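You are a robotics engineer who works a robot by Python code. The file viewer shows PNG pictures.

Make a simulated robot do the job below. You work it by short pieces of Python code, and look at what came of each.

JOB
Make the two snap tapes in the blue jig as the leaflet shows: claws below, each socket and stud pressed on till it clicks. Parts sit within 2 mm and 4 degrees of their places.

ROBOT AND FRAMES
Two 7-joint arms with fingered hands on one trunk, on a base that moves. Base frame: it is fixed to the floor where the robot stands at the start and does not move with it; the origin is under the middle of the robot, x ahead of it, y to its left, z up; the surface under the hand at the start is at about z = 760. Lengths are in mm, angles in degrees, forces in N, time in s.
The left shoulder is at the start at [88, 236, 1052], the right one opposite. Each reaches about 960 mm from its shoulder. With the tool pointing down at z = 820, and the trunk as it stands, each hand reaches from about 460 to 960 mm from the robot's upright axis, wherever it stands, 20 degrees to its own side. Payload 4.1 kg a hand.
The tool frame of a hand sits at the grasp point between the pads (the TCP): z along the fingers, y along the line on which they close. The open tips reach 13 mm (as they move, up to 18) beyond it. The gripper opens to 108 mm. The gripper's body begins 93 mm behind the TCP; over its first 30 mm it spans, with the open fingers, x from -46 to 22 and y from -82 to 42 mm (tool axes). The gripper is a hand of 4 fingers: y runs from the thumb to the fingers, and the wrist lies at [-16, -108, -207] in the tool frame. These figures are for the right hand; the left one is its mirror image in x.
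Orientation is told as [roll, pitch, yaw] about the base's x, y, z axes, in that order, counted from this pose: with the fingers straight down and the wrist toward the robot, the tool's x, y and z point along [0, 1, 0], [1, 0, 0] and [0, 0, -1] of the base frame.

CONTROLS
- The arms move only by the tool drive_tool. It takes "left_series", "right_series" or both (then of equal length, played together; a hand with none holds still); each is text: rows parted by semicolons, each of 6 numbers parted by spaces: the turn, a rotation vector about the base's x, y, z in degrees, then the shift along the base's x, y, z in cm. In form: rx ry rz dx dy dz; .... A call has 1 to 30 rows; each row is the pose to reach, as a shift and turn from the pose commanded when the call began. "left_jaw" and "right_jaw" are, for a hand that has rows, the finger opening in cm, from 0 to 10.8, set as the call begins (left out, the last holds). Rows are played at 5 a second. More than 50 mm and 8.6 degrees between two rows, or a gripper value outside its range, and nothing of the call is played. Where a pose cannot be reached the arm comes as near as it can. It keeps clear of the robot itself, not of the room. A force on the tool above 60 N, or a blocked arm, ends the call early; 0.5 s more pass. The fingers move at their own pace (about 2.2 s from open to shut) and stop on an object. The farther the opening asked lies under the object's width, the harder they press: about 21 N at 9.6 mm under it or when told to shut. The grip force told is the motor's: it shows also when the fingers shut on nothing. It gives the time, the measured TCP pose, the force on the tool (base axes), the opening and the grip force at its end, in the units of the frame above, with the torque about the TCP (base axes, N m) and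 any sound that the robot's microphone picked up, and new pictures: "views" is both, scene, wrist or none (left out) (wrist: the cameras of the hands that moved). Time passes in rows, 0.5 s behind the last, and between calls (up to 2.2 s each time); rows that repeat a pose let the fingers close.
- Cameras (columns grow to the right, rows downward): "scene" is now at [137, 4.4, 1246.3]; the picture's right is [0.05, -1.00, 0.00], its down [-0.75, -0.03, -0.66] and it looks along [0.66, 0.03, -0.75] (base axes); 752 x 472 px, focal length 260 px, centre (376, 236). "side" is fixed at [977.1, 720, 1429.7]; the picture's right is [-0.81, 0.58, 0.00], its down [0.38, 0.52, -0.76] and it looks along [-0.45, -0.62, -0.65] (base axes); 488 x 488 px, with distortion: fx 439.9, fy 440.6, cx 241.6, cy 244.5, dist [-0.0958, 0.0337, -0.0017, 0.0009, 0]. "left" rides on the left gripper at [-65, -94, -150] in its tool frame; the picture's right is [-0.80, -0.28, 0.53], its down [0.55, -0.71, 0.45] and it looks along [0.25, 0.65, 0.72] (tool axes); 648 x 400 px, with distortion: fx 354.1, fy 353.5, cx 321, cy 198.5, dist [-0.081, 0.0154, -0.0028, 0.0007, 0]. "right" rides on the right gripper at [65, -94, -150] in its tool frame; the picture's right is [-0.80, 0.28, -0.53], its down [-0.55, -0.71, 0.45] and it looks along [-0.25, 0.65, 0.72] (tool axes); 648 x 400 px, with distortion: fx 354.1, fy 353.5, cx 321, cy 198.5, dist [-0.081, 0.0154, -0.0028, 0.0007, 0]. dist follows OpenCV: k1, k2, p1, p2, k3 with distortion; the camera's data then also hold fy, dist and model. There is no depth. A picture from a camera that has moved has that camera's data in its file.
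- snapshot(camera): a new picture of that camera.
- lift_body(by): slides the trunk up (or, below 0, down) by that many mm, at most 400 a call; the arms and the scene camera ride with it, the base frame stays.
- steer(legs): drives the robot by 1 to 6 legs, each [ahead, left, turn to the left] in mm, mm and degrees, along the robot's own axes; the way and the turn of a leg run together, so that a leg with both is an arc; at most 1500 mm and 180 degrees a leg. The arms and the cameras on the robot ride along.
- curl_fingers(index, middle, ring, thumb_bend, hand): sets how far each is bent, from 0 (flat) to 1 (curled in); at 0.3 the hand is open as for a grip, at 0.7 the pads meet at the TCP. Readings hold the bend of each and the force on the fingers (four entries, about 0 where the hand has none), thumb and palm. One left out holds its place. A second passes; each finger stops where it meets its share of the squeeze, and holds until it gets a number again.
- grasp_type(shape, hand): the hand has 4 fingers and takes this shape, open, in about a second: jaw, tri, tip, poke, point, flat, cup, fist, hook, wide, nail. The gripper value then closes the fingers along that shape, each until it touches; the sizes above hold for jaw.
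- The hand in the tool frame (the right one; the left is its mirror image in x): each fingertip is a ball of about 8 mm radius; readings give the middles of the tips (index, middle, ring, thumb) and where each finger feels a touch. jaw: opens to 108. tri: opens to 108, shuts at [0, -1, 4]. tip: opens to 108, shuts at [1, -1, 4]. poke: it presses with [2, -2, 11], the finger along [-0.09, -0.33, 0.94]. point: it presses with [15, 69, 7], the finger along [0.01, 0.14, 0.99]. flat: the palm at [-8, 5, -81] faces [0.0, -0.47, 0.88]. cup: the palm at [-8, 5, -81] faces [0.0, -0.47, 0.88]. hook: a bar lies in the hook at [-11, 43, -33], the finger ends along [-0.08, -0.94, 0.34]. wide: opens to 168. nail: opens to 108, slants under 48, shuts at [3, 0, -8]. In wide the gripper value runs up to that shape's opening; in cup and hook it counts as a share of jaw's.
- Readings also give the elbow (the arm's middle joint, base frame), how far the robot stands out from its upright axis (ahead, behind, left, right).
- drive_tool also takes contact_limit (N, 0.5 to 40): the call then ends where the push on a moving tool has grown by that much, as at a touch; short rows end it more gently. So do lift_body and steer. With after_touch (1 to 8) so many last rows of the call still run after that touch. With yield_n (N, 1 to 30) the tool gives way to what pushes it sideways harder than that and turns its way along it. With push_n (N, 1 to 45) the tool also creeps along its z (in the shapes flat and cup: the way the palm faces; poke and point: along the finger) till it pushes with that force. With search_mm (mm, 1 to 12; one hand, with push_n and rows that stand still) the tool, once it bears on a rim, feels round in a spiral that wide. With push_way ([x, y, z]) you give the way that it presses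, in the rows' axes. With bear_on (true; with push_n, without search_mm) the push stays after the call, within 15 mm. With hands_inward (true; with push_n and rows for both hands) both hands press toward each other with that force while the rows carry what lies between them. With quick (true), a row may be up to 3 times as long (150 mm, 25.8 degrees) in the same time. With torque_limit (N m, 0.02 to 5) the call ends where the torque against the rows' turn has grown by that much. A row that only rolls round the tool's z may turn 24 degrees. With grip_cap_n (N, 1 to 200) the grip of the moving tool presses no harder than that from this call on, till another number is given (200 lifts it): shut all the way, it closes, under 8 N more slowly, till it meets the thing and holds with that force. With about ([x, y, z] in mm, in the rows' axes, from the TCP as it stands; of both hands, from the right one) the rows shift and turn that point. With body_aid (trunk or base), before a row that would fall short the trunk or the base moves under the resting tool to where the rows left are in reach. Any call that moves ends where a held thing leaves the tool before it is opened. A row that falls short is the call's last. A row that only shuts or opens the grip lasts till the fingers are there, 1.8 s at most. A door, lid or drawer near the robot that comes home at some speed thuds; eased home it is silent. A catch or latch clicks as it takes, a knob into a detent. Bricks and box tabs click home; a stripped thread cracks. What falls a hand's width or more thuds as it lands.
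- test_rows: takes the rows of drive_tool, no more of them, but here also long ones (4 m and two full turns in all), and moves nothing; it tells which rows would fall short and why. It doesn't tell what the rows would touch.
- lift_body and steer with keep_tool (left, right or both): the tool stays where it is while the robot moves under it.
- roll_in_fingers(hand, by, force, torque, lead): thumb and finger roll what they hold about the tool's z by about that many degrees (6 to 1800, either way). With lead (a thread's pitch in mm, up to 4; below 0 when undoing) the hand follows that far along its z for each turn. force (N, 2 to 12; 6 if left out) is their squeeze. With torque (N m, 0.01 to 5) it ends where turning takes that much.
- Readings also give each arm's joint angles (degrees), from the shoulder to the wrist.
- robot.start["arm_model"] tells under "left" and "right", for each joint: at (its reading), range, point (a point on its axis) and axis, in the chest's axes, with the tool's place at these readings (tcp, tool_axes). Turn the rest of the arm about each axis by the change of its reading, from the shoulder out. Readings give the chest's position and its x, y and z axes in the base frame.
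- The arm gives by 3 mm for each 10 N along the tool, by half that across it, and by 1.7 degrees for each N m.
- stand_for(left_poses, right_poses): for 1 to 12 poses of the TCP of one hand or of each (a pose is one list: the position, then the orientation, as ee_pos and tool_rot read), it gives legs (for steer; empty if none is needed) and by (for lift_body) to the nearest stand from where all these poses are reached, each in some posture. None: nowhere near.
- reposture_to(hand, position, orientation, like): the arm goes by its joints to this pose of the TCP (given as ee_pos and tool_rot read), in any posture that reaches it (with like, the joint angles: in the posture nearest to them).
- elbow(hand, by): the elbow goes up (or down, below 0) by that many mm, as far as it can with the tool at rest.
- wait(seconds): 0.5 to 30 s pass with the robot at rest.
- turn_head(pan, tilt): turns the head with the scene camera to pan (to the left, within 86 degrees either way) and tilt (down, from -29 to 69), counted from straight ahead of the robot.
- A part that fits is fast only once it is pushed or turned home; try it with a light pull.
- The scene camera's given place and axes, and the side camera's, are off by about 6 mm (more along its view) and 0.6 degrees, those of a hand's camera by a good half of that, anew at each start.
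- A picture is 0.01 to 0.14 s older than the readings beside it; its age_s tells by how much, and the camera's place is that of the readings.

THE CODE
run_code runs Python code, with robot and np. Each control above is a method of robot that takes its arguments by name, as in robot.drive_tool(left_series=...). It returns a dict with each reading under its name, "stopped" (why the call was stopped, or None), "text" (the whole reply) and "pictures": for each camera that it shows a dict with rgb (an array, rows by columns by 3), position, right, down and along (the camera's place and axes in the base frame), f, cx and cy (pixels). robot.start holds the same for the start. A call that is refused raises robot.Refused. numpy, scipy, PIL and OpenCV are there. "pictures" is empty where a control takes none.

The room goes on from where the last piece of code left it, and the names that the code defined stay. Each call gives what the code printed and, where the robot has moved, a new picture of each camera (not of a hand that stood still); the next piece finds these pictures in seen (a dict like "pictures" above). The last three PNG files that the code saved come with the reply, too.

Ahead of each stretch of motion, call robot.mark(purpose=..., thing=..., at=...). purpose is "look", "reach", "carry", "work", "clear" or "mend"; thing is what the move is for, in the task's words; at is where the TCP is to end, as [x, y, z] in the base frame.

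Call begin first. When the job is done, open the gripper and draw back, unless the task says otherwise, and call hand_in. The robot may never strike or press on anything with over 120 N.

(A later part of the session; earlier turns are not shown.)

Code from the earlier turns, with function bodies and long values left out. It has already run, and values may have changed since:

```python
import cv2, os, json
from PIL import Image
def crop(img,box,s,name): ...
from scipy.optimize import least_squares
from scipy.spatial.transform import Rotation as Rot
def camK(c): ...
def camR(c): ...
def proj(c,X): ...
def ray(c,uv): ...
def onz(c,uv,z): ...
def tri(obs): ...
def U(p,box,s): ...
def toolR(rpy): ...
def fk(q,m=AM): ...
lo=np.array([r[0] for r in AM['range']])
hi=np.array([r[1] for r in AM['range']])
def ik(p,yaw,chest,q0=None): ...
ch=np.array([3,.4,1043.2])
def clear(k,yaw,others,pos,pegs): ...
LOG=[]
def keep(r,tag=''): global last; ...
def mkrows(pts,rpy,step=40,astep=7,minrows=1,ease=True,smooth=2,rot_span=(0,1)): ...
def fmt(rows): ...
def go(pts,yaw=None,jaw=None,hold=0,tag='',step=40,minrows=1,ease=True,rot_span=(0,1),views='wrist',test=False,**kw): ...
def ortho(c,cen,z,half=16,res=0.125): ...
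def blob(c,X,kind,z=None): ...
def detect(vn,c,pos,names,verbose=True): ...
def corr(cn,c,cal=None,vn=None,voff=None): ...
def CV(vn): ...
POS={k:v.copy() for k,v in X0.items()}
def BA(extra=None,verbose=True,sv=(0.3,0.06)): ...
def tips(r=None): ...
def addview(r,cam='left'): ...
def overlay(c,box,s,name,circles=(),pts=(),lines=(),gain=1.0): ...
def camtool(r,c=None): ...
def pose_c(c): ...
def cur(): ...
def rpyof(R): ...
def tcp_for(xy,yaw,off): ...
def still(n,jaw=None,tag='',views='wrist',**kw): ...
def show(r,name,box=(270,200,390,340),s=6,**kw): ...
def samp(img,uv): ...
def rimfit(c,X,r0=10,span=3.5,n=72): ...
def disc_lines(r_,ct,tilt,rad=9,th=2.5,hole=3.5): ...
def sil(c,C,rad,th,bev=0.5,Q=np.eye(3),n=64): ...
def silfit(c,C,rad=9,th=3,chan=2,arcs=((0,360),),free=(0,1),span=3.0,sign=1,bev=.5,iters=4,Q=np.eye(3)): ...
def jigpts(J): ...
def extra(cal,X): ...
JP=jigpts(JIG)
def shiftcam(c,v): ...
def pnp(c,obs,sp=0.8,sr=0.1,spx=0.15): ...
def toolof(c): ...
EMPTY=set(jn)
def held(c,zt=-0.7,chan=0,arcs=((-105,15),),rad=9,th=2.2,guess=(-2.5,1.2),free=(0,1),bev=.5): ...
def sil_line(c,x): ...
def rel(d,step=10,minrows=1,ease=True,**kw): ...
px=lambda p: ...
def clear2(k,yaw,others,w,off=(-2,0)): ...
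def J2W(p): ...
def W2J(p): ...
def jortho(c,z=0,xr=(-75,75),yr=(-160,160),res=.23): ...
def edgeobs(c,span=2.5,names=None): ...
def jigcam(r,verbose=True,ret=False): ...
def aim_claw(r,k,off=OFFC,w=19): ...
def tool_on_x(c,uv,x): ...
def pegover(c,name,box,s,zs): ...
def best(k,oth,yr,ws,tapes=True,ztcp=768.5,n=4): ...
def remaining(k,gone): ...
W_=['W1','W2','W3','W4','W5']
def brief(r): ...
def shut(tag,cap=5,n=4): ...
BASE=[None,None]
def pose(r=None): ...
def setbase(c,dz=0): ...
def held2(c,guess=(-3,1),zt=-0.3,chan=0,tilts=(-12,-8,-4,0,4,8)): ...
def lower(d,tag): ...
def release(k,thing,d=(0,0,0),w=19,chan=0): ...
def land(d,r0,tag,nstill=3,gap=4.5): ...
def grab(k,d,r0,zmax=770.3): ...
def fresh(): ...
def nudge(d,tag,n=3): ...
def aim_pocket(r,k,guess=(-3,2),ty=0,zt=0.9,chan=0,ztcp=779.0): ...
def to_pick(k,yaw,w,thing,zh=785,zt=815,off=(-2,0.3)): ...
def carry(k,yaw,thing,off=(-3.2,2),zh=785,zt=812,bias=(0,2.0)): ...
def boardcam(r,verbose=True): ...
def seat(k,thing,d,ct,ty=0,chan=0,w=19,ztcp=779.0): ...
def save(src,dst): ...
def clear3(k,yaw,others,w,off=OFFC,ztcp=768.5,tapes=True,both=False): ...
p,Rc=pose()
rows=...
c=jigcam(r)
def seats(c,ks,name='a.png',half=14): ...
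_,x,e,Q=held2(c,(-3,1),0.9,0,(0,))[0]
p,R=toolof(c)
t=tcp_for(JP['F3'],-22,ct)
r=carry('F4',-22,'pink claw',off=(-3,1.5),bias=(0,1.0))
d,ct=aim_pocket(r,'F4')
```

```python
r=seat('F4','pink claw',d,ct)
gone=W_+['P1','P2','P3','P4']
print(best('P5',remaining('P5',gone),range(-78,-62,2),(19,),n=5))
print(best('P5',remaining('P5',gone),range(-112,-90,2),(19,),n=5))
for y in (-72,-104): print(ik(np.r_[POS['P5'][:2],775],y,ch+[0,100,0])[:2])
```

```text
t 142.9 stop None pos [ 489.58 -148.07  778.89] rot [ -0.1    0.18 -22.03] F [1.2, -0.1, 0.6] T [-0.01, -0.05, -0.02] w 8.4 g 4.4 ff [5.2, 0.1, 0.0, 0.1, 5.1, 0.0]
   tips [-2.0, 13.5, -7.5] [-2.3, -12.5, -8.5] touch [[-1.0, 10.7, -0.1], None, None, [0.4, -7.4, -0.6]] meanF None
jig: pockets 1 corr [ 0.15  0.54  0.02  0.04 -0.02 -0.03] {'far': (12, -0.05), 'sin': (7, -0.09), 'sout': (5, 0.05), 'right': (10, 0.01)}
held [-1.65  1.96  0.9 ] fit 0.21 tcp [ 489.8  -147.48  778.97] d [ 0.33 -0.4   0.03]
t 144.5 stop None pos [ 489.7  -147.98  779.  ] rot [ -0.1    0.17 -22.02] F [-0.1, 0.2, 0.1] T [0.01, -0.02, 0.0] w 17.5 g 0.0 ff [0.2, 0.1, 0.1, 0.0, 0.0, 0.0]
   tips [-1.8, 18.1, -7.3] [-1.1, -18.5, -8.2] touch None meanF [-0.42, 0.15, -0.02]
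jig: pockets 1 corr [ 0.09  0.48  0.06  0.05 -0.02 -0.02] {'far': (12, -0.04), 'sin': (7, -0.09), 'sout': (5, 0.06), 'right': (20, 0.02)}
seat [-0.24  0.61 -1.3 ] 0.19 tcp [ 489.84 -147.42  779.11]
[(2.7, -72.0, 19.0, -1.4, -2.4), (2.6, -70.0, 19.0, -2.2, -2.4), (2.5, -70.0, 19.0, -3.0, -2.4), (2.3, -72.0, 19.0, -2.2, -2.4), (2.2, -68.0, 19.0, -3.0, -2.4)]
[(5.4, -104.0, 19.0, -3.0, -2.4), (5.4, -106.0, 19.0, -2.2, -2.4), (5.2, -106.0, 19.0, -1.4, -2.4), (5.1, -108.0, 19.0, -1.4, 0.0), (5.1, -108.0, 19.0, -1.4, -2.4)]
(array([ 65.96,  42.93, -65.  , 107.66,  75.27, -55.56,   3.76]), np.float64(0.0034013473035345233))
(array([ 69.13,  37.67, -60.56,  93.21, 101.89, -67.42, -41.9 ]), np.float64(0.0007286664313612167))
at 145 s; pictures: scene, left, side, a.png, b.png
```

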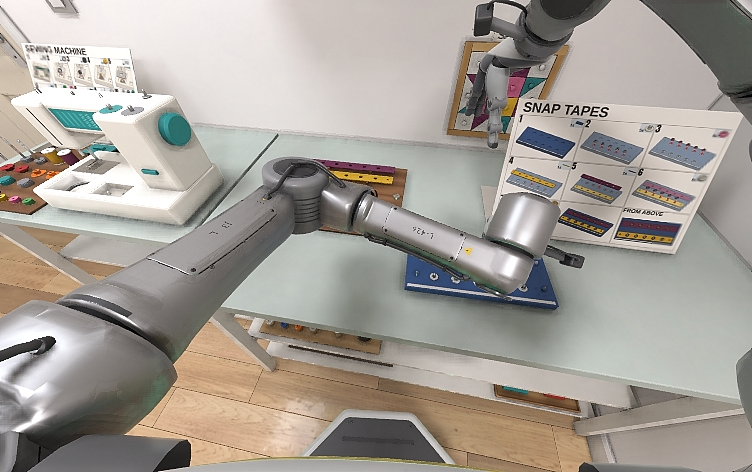

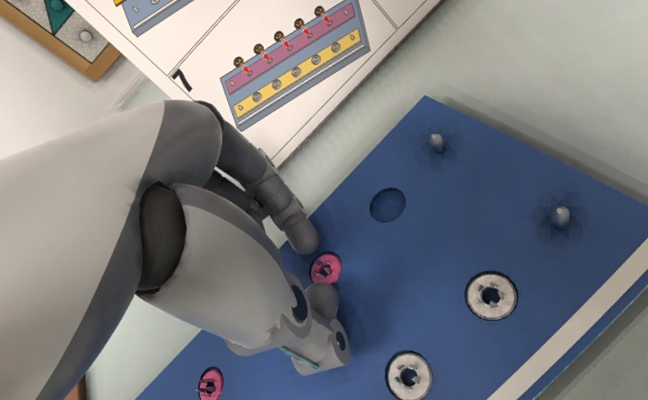

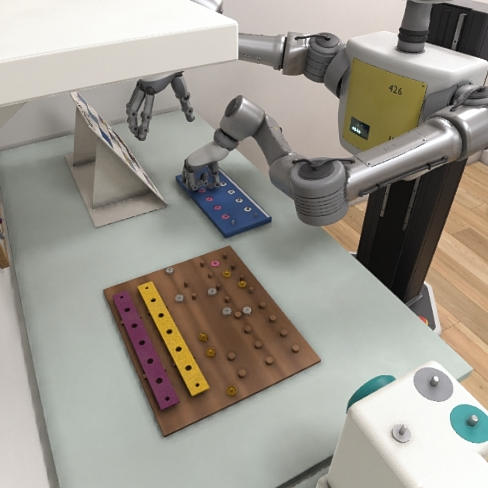

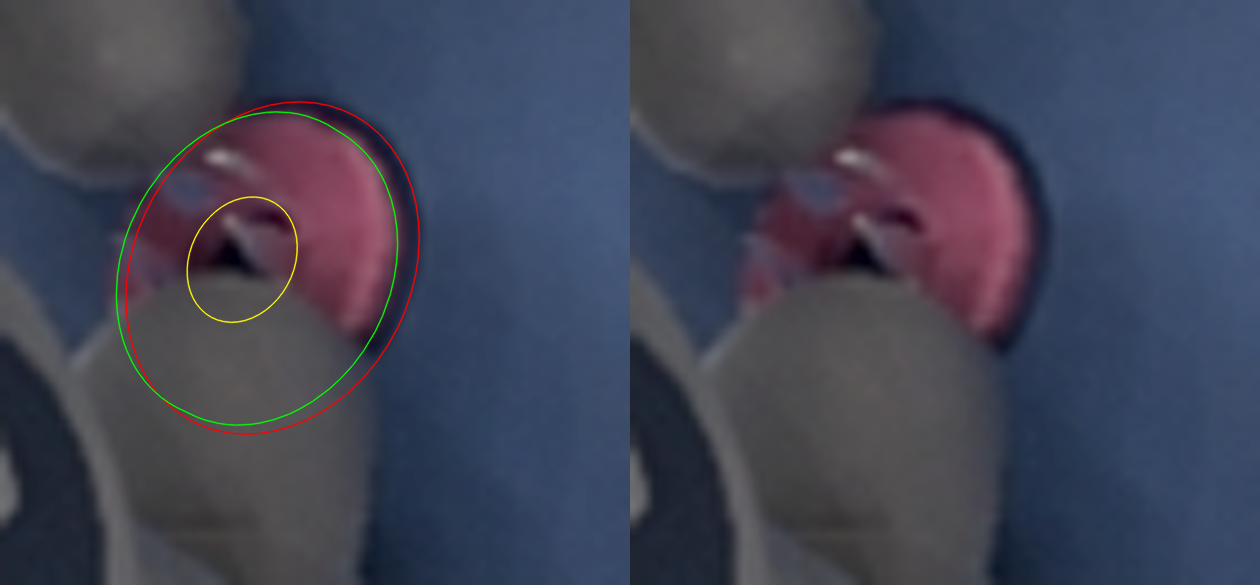

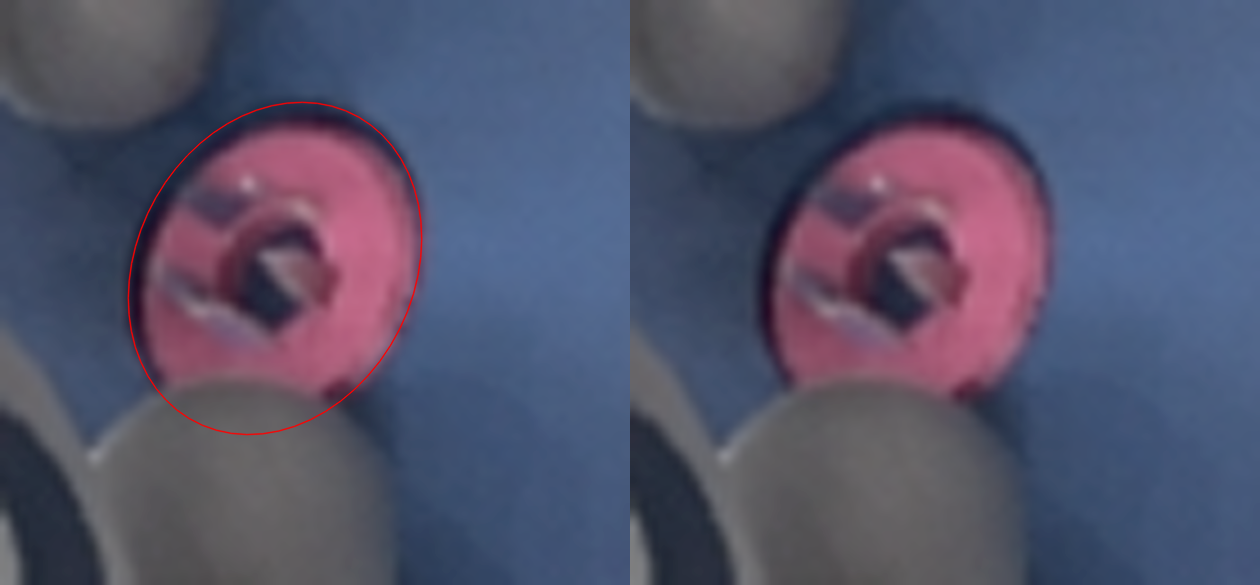

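```python
r=to_pick('P5',-104,19,'pink claw',zh=787,off=(-2,-0.8));d=aim_claw(r,'P5',off=(-2,-0.8))
```

```text
t 149.1 stop None pos [617.02 104.67 786.83] rot [  -0.24   -0.36 -104.03] F [0.4, -0.7, 0.1] T [-0.01, 0.03, -0.02] w 17.5 g 0.1 ff [0.0, 0.0, 0.0, 0.0, 0.0, 0.0]
   tips [-1.8, 18.1, -7.3] [-1.1, -18.5, -8.2] touch None meanF None
no board marks
disc-map [-1.3  -2.84  0.  ] fit 0.2 d [ -0.38  -1.91 -19.13] tcp [617.02 104.67 786.83]
at 149 s; pictures: scene, left, side, a.png
```

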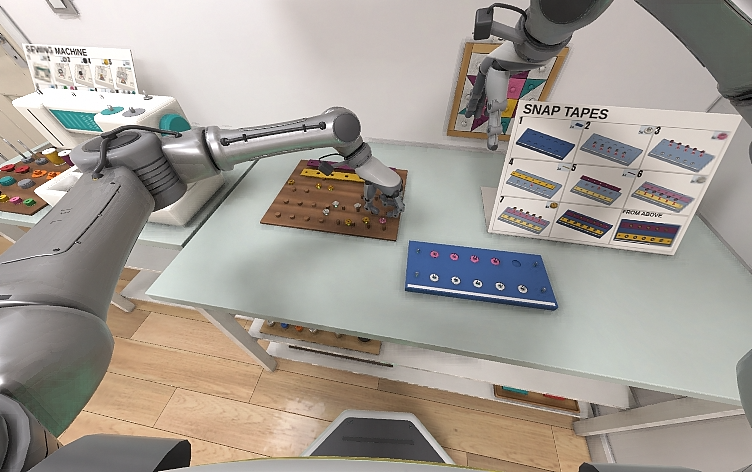

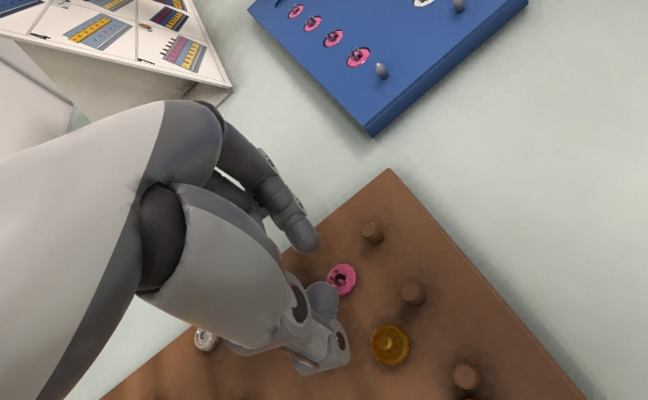

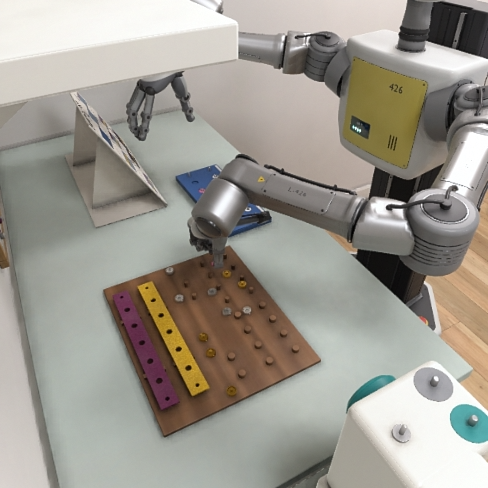

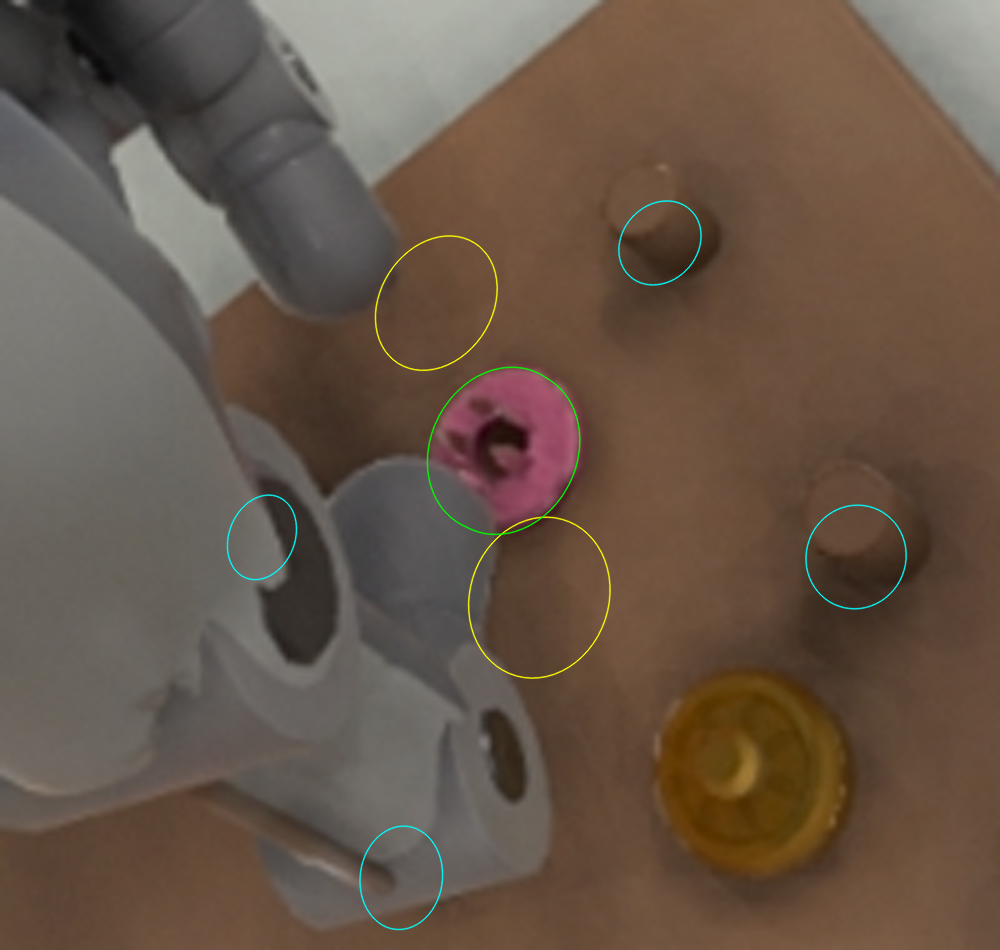

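```python
d=aim_claw(r,'P5',off=(-2,-0.4))
r=grab('P5',d,r,zmax=771)
r=carry('F5',-25,'pink claw',off=(-3,1.5),bias=(0,0.5));EMPTY.discard('F5');d,ct=aim_pocket(r,'F5')
```

```text
no board marks
disc-map [-1.3  -2.84  0.  ] fit 0.2 d [ -0.28  -1.52 -19.13] tcp [617.02 104.67 786.83]
t 150.5 stop None pos [615.34 102.63 769.78] rot [  -0.08   -0.52 -104.08] F [-0.2, -1.7, 2.8] T [-0.03, 0.04, 0.0] w 18.1 g 0.1 ff [3.3, 0.1, 0.0, 0.0, 0.0, 0.0]
   tips [-2.3, 16.9, -7.2] [-1.1, -18.5, -8.2] touch [[-5.4, 14.9, 0.7], None, None, None] meanF [-0.49, -0.65, 2.85]
no board marks
landed [615.34 102.63 769.78]
t 152.2 stop None pos [615.64 102.64 770.12] rot [  -0.12   -0.46 -104.06] F [-0.1, -1.1, 2.2] T [-0.03, 0.03, 0.01] w 10.0 g 4.6 ff [6.6, 0.0, 0.0, 0.1, 4.8, 0.0]
   tips [-2.3, 13.8, -7.4] [-1.5, -12.2, -9.4] touch [[-3.1, 9.5, -0.6], None, None, [-2.1, -7.0, -1.3]] meanF [0.48, -1.14, 2.83]
no board marks
t 155.0 stop stopped in row 12 (left hand): the held thing left the tool; the commanded pose is now the measured one pos [565.24 -11.51 812.2 ] rot [ -0.13   0.28 -72.57] F [-0.2, 0.9, -0.2] T [-0.04, -0.02, 0.02] w 0.1 g 2.6 ff [0.1, 0.1, 0.0, 0.0, 0.0, 0.0]
   > stopped in row 12 (left hand): the held thing left the tool; the commanded pose is now the measured one
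   tips [-3.4, 7.4, -6.9] [-2.6, -6.2, -8.8] touch None meanF None
jig: pockets 0 corr [ 0.4   0.39 -1.15  0.01 -0.01  0.02] {'far': (24, -0.0), 'sin': (11, -0.09), 'sout': (9, 0.05), 'left': (3, -0.02)}
held [-5.2   0.59  0.91] fit 0.28 tcp [565.69 -11.05 811.05] d [ -74.34 -181.72  -32.05]
at 155 s; pictures: scene, left, side, c.png, a.png
```

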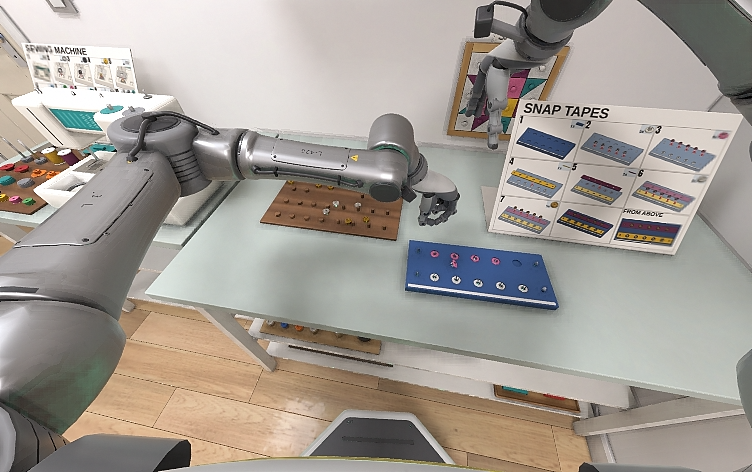

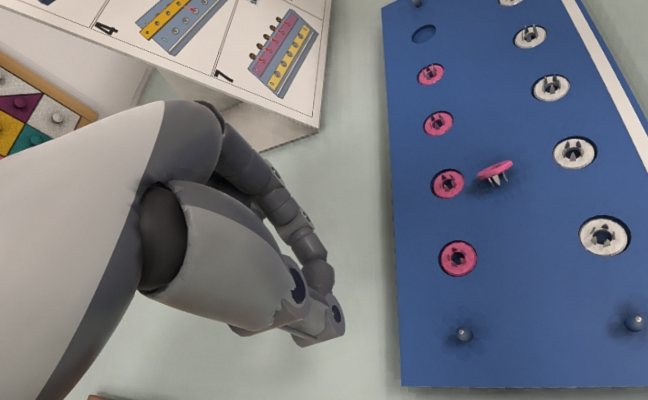

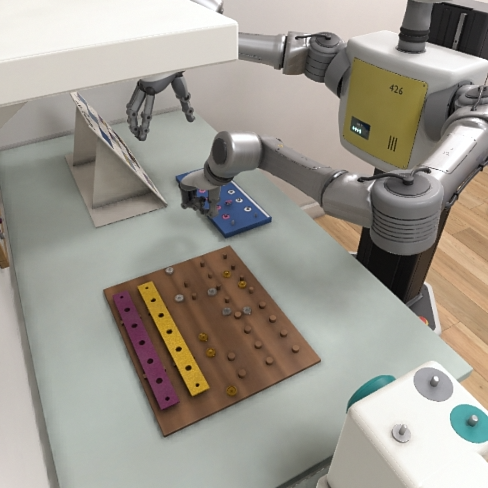

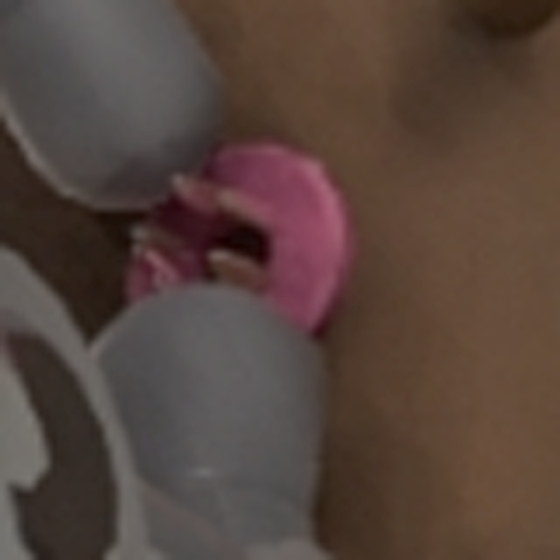

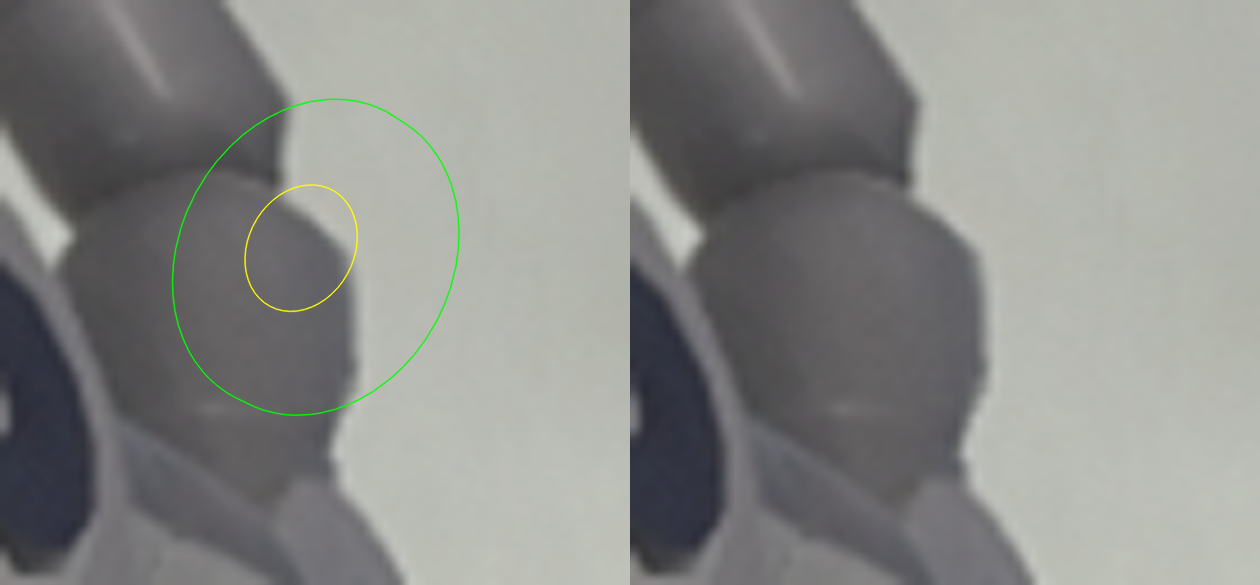

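```python
EMPTY.add('F5')
r=fresh();c=jigcam(r);setbase(c)
overlay(c,(420,130,560,230),10,'a.png',gain=1.3)
sn=robot.snapshot(camera='scene')['pictures']['scene'];sdn=robot.snapshot(camera='side')['pictures']['side']
crop(sn['rgb'],(420,238,500,298),12,'b.png');crop(sdn['rgb'],(195,175,265,235),12,'c.png')
```

```text
jig: pockets 1 corr [ 1.19  0.12 -1.58 -0.17 -0.11  0.02] {'far': (24, 0.1), 'sin': (11, -0.14), 'sout': (9, -0.0), 'left': (5, -0.18)}
at 156 s; pictures: a.png, b.png, c.png
```

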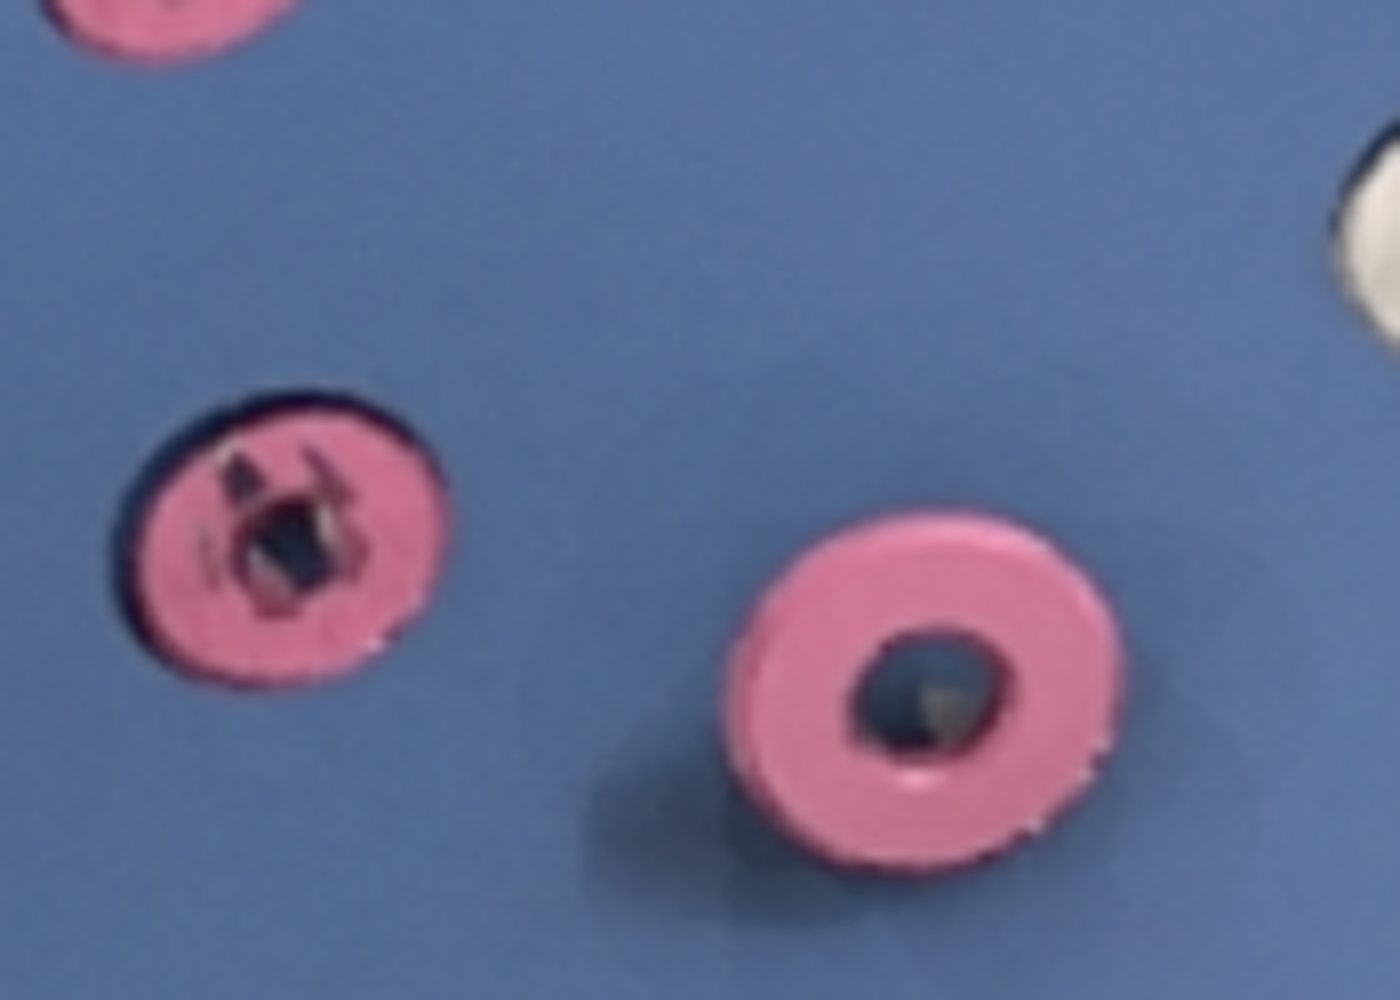

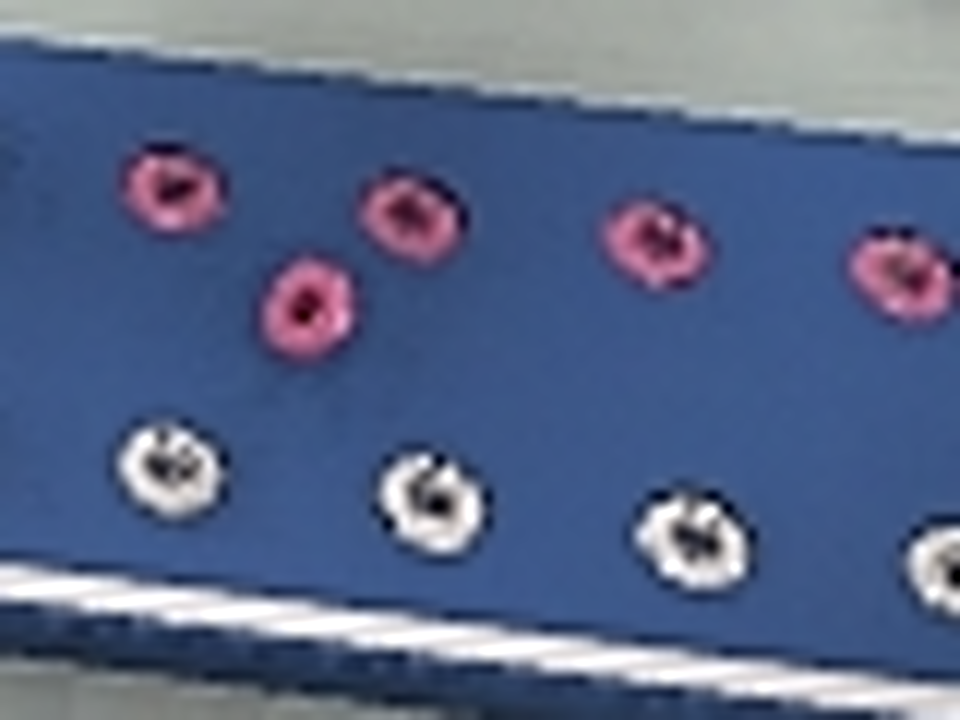

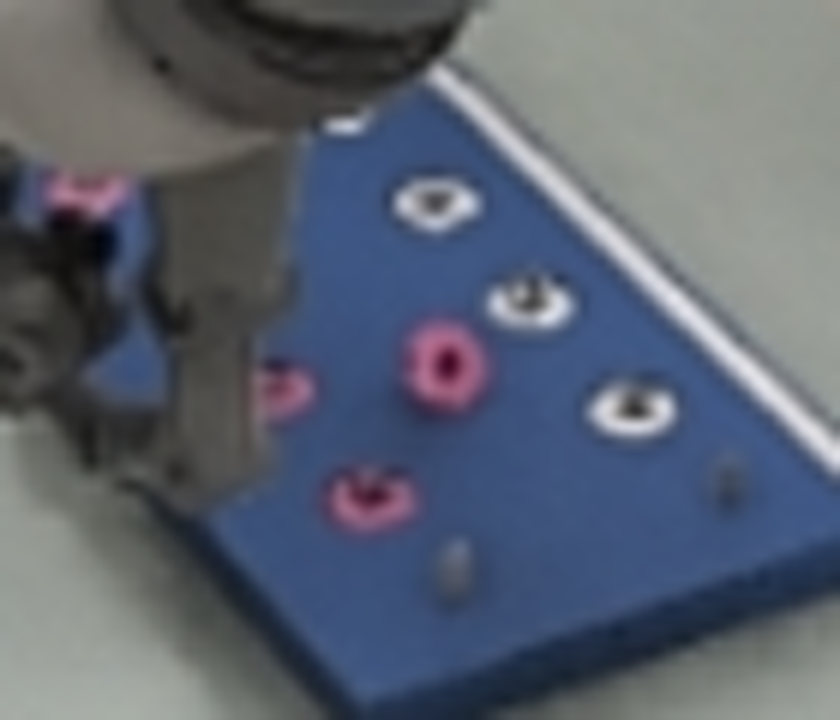

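```python
r=fresh();c=jigcam(r);setbase(c)
sn=corr('scene',robot.snapshot(camera='scene')['pictures']['scene']);sdn=corr('side',robot.snapshot(camera='side')['pictures']['side'])
def pinkblob(cam,X,rad):
    uv=proj(cam,X)[0];rgb=cam['rgb'].astype(float);x0,y0=int(uv[0]-rad),int(uv[1]-rad)
    s=8;im=cv2.resize(rgb[y0:y0+2*rad,x0:x0+2*rad,0],None,fx=s,fy=s,interpolation=cv2.INTER_CUBIC)
    th=(np.percentile(im,92)+np.percentile(im,25))/2
    cs,_=cv2.findContours((im>th).astype(np.uint8),cv2.RETR_EXTERNAL,cv2.CHAIN_APPROX_NONE)
    k=min([k for k in cs if cv2.contourArea(k)>500],key=lambda k:np.linalg.norm(k[:,0].mean(0)-rad*s))
    return (k[:,0]+.5)/s-.5+[x0,y0]
Xg=onz(c,U((925,690),(420,130),10),784.5)[0];print(Xg)
# align the fixed cameras on the seated claws
def align(cam,ks):
    obs=[]
    for k in ks:
        b=pinkblob(cam,JP[k],7);M=cv2.moments((b*100).astype(np.int32));obs.append((JP[k]+[0,0,-.6],np.array([M['m10'],M['m01']])/M['m00']/100))
    return pnp(cam,obs,sp=1.5,sr=.15,spx=.3)
sn2,v,e=align(sn,['F1','F3','F4','N1','N2','N3','N4']);print(v,e)
sd2,v,e=align(sdn,['F1','N1','N2','N3']);print(v,e)
cams=[c,sn2,sd2];cont=[pinkblob(c,Xg,26),pinkblob(sn2,Xg,7),pinkblob(sd2,Xg,6)]
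def Qof(tilt,az): return Rot.from_euler('yz',[tilt,az],degrees=True).as_matrix()
def f(x):
    res=[]
    for cam,ct_,w in zip(cams,cont,(1,.7,.7)):
        _,N,h,_=sil(cam,x[:3],8.9,2.6,.7,Qof(x[3],x[4]),n=32);d_=h-(ct_@N.T).max(0)
        res.append(w*(d_-(d_.mean() if w<1 else 0)))
    return np.concatenate(res)
s=least_squares(f,np.r_[Xg,45,100],loss='soft_l1',f_scale=.3);print(s.x,np.abs(s.fun).mean(),W2J(s.x[:3]))
CL=s.x.copy()
ims=[]
for cam,rad,sc in zip(cams,(30,10,10),(7,21,21)):
    uv=proj(cam,CL[:3])[0].astype(int);pt=sil(cam,CL[:3],8.9,2.6,.7,Qof(CL[3],CL[4]))[0]
    ims.append(overlay(cam,(uv[0]-rad,uv[1]-rad,uv[0]+rad,uv[1]+rad),sc,None,lines=[(onz(cam,np.vstack([pt,pt[:1]]),780),(0,255,0))]))
Image.fromarray(np.hstack(ims)).save('a.png')
rr=[x for t_,x in LOG if t_=='W4 land'][0];p_,R_=toolof(corr('left',rr['pictures']['left']));sd=CV('d0')
for nm,uv,xx in (('ringPIP',U((402,690),(185,235),11),37),('ringDIP',U((560,622),(185,235),11),36),('thumbIP',U((716,586),(185,235),11),13)):
    o=(sd['position']-p_)@R_;v=ray(sd,uv)[0]@R_;print(nm,o+v*(xx-o[0])/v[0])
```

```text
jig: pockets 1 corr [ 1.17  0.22 -1.61 -0.18 -0.11  0.02] {'far': (24, 0.08), 'sin': (11, -0.16), 'sout': (9, -0.02), 'left': (5, -0.22)}
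[472.43 -35.1  784.5 ]
[ 0.46 -0.29  0.33 -0.08 -0.06 -0.  ] 0.3684096185081103
[-0.09 -0.14  0.38 -0.04  0.03  0.01] 0.39469747473552275
[472.49 -34.78 785.19  52.32 101.43] 0.22088133688092615 [ 0.96 67.72  8.59]
ringPIP [ 37.    25.75 -31.18]
ringDIP [ 36.    -2.99 -40.05]
thumbIP [ 13.   -37.08 -17.29]
at 156 s; pictures: a.png
```

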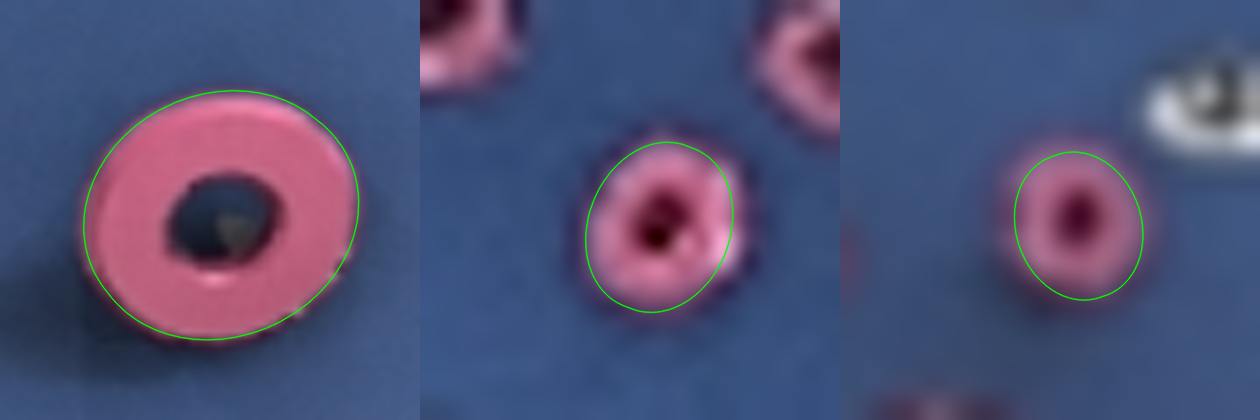

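```python
def leanR(yaw,lean):
    # lean>0: wrist toward the tool's +x side (left)
    R=toolR([0,0,yaw]);return Rot.from_rotvec(-R[:,1]*np.radians(lean)).as_matrix()@R
print(leanR(11.4,30)@[0,0,-1])
def ikR(p,Rt,chest,q0):
    pt=np.array(p)-chest
    def f(q):
        x,R,_=fk(q)
        return np.r_[x-pt,300*Rot.from_matrix(R@Rt.T).as_rotvec(),1.0*((q-(lo+hi)/2)/((hi-lo)/2))**3]
    s=least_squares(f,np.clip(q0,lo+.1,hi-.1),bounds=(lo,hi),max_nfev=80)
    return s.x,np.linalg.norm(s.fun[:6]),fk(s.x)[2]+chest
q0=np.array(last['left_joint angles']);chs=np.array(last['chest position']);print(q0,chs)
for lean in (30,0,-15,-25,-35,-45,-55):
    Rt=leanR(11.4,lean);p=CL[:3]-Rt@[-2,0,-7]
    q,e,pts=ikR(p,Rt,chs,q0);q0=q;print(lean,q,round(e,1),'elbow',pts[3],'wrist',pts[5])
```

```text
[-0.1   0.49  0.87]
[ 81.9  34.8 -78.3 111.2  69.7 -50.2  26.2] [   3.6  100.  1041.1]
30 [  47.16   13.13  -70.97  126.34    6.29 -103.26  114.66] 0.0 elbow [371.8  356.65 793.37] wrist [343.6   57.33 949.24]
0 [ 104.65   13.76 -101.2   120.43   62.45  -87.02  144.71] 0.0 elbow [ 459.59  252.6  1139.74] wrist [362.88 -38.3  985.14]
-15 [ 115.77    5.58 -105.39  111.23   80.6   -83.56  134.68] 0.0 elbow [ 424.29  182.2  1187.47] wrist [373.23 -89.64 983.05]
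-25 [ 119.14   -0.11 -106.79  103.84   89.82  -85.87  125.64] 0.0 elbow [ 403.74  143.89 1190.1 ] wrist [ 379.92 -122.81  974.11]
-35 [ 120.31   -5.79 -108.05   95.8    96.45  -90.78  116.43] 0.0 elbow [ 386.81  111.51 1178.19] wrist [ 386.2  -153.95  959.44]
-45 [ 119.99  -11.53 -109.74   87.29  100.76  -97.06  107.4 ] 0.0 elbow [ 371.63   83.68 1156.76] wrist [ 391.87 -182.12  939.47]
-55 [ 118.28  -17.25 -112.09   78.47  102.85 -104.11   98.47] 0.0 elbow [ 357.4    60.55 1127.88] wrist [ 396.78 -206.46  914.82]
at 156 s; pictures: none, as the robot has not moved
```

```python
PC=np.array([-1.2,1.0,-6.7])
Rp=leanR(9.5,-42);tp=CL[:3]+[0,0,1.0]-Rp@PC
Rr=leanR(-40,36)
q=np.array(last['left_joint angles'])
for nm,pp,RR in (('pick',tp,Rp),('mid',np.r_[480,-110,805],leanR(-15,-3)),('rel',np.r_[JP['F5'][:2],785],Rr)):
    q,e,pts=ikR(pp,RR,chs,q);print(nm,q,round(e,1),pts[3],pts[5])
robot.mark(purpose='mend',thing='pink claw',at=list(tp))
path=[[520,-20,816],tp+[0,0,30],tp+[0,0,17]]
tr=go(path,rpyof(Rp),test=True,rot_span=(0,.8));print(tr['text'])
```

```text
pick [ 120.54   -9.56 -109.07   91.14   98.48  -94.52  109.77] 0.0 [ 375.81   92.21 1166.49] [ 384.82 -172.18  946.67]
mid [103.68  10.88 -96.06 112.3   55.88 -78.77 115.88] 0.0 [ 457.39  235.39 1129.54] [ 376.93  -76.82 1012.53]
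rel [ 69.3   13.09 -74.99 100.47  47.73 -46.12  79.09] 0.0 [448.33 316.9  918.76] [490.35 -22.12 942.88]
every row is in reach
left fingertips at the last pose, as now bent (base frame): [[478.0, -36.0, 803.0], [472.0, -63.0, 851.0], [468.0, -56.0, 869.0], [466.0, -39.0, 804.0]]
at 156 s; pictures: scene, side
```

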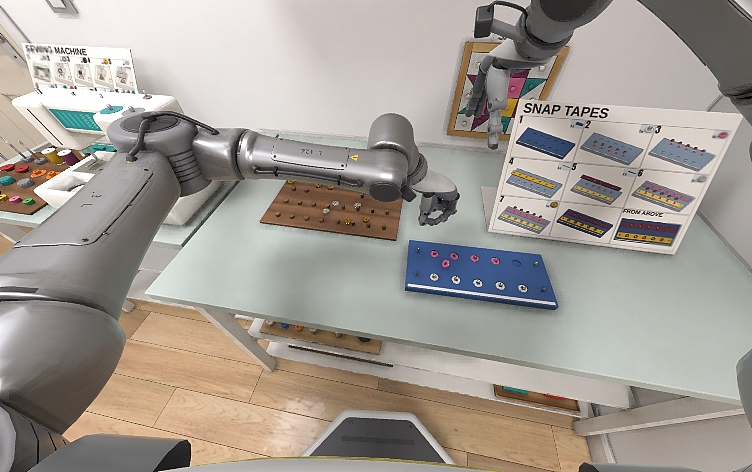

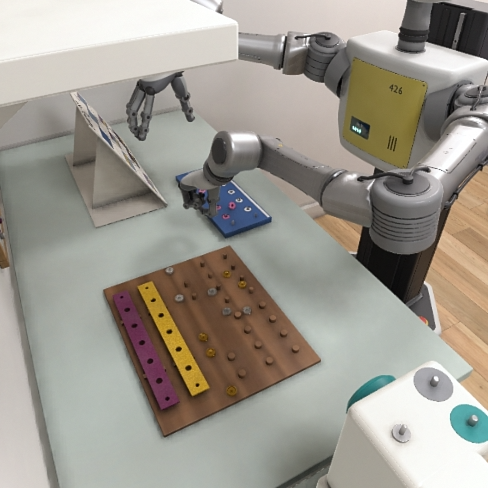

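```python
r=go(path,rpyof(Rp),jaw=28,rot_span=(0,.8),tag='flip hover')
c=jigcam(r);setbase(c);p,R=toolof(c);print(p,p+R@PC-CL[:3],r['left_joint angles'],r['left_elbow'])
def clawline(c,x):
    pt=sil(c,x[:3],8.9,2.6,.7,Qof(x[3],x[4]))[0];pt=np.vstack([pt,pt[:1]]);return c['position']+ray(c,pt)*180
overlay(c,(250,190,430,370),6,'a.png',lines=[(clawline(c,CL),(0,255,0))],circles=[(JP[k],9.65,(255,0,0)) for k in ('F1','F2','N1','N2')],gain=1.3)
```

```text
t 161.0 stop None pos [470.83 -30.7  798.42] rot [41.84 -0.06  9.94] F [-0.4, 0.0, -0.5] T [0.01, 0.0, 0.0] w 28.9 g 0.1 ff [0.1, 0.1, 0.0, 0.1, 0.0, 0.0]
   tips [0.0, 22.3, -7.8] [0.7, -22.5, -8.9] touch None meanF None
jig: pockets 0 corr [ 1.06 -0.1   0.07  0.02 -0.02 -0.08] {'far': (14, -0.01), 'sin': (16, -0.05), 'sout': (2, 0.05)}
[472.13 -30.86 798.56] [ 1.54 -1.19 17.57] [109.7, -4.7, -97.9, 93.5, 88.5, -110.7, 111.3] [416.7, 132.2, 1125.3]
at 161 s; pictures: scene, left, side, a.png
```

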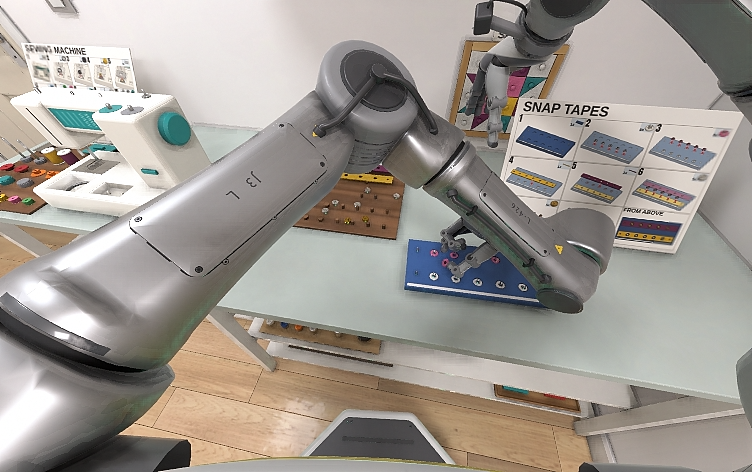

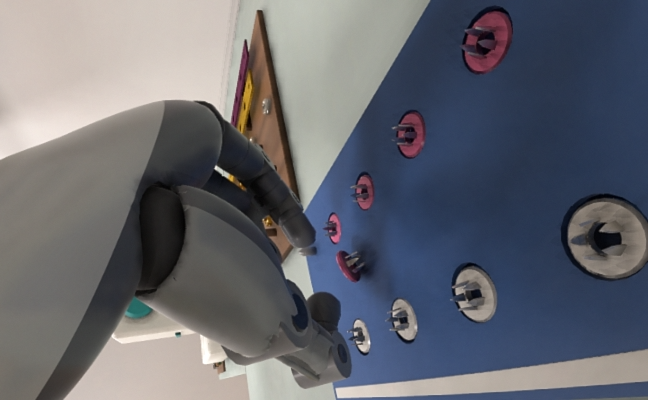

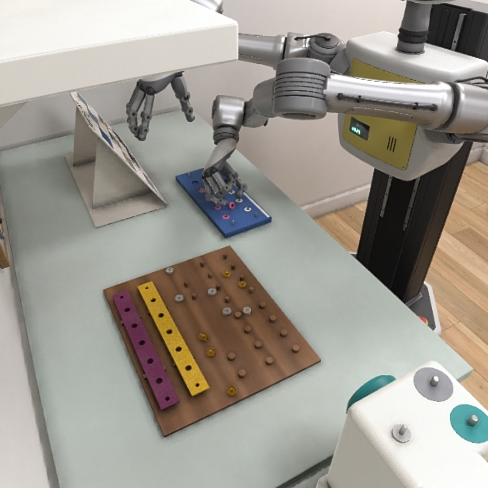

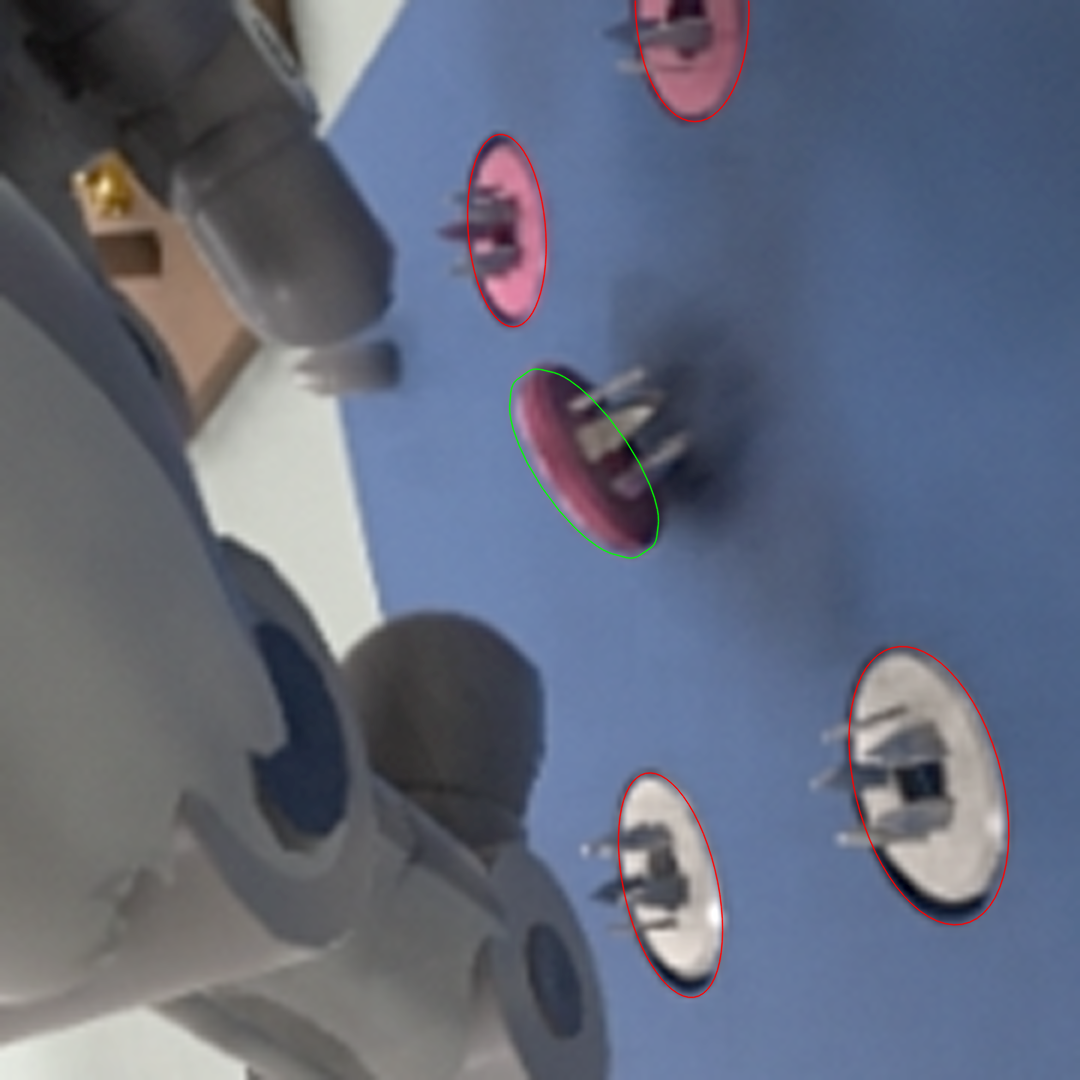

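```python
CL[2]-=0.3
PC=np.array([-0.8,1.0,-7.0])
d=CL[:3]+[0,0,1.3]-(p+R@PC);print(d)
pf=p+d
a=np.linspace(0,2*np.pi,24)
for k in ('N2','N1','F1','F2'):
    T=(JP[k]+np.c_[4.2*np.cos(a),4.2*np.sin(a),np.full(24,7.2)]-pf)@R
    dr=np.maximum(np.hypot(T[:,1]+44.5,T[:,2]+17.3)-10.5,0);dx=np.maximum(abs(T[:,0]-2.3)-11.5,0)
    s_=np.linspace(0,1,14)
    th=np.outer(1-s_,(0,-21,-8))+np.outer(s_,(2.3,-44.5,-17.3));ix=np.outer(1-s_,(-1.5,22,-6.5))+np.outer(s_,(-2,41,-17))
    print(k,T.mean(0),'knuckle',np.hypot(dr,dx).min().round(1),'thumb',(np.linalg.norm(T[:,None]-th,axis=2)-(8+1.7*s_)).min().round(1),'index',(np.linalg.norm(T[:,None]-ix,axis=2)-9).min().round(1))
print(robot.test_rows(left_series=fmt([np.r_[0,0,0,d*s/10] for s in (.3,.6,.85,1)]))['text'])
```

```text
[ -1.52   1.1  -17.06]
N2 [-11.94 -36.65 -13.84] knuckle 0.0 thumb 1.6 index 47.0
N1 [ 20.28 -24.3   15.05] knuckle 24.7 thumb 18.8 index 42.5
F1 [ 7.18 37.02  3.43] knuckle 69.3 thumb 47.2 index 5.2
F2 [-25.03  24.67 -25.46] knuckle 56.9 thumb 42.6 index 14.8
every row is in reach
left fingertips at the last pose, as now bent (base frame): [[491.0, -31.0, 788.0], [469.0, -56.0, 826.0], [463.0, -50.0, 845.0], [446.0, -38.0, 789.0]]
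at 161 s; pictures: scene, side
```

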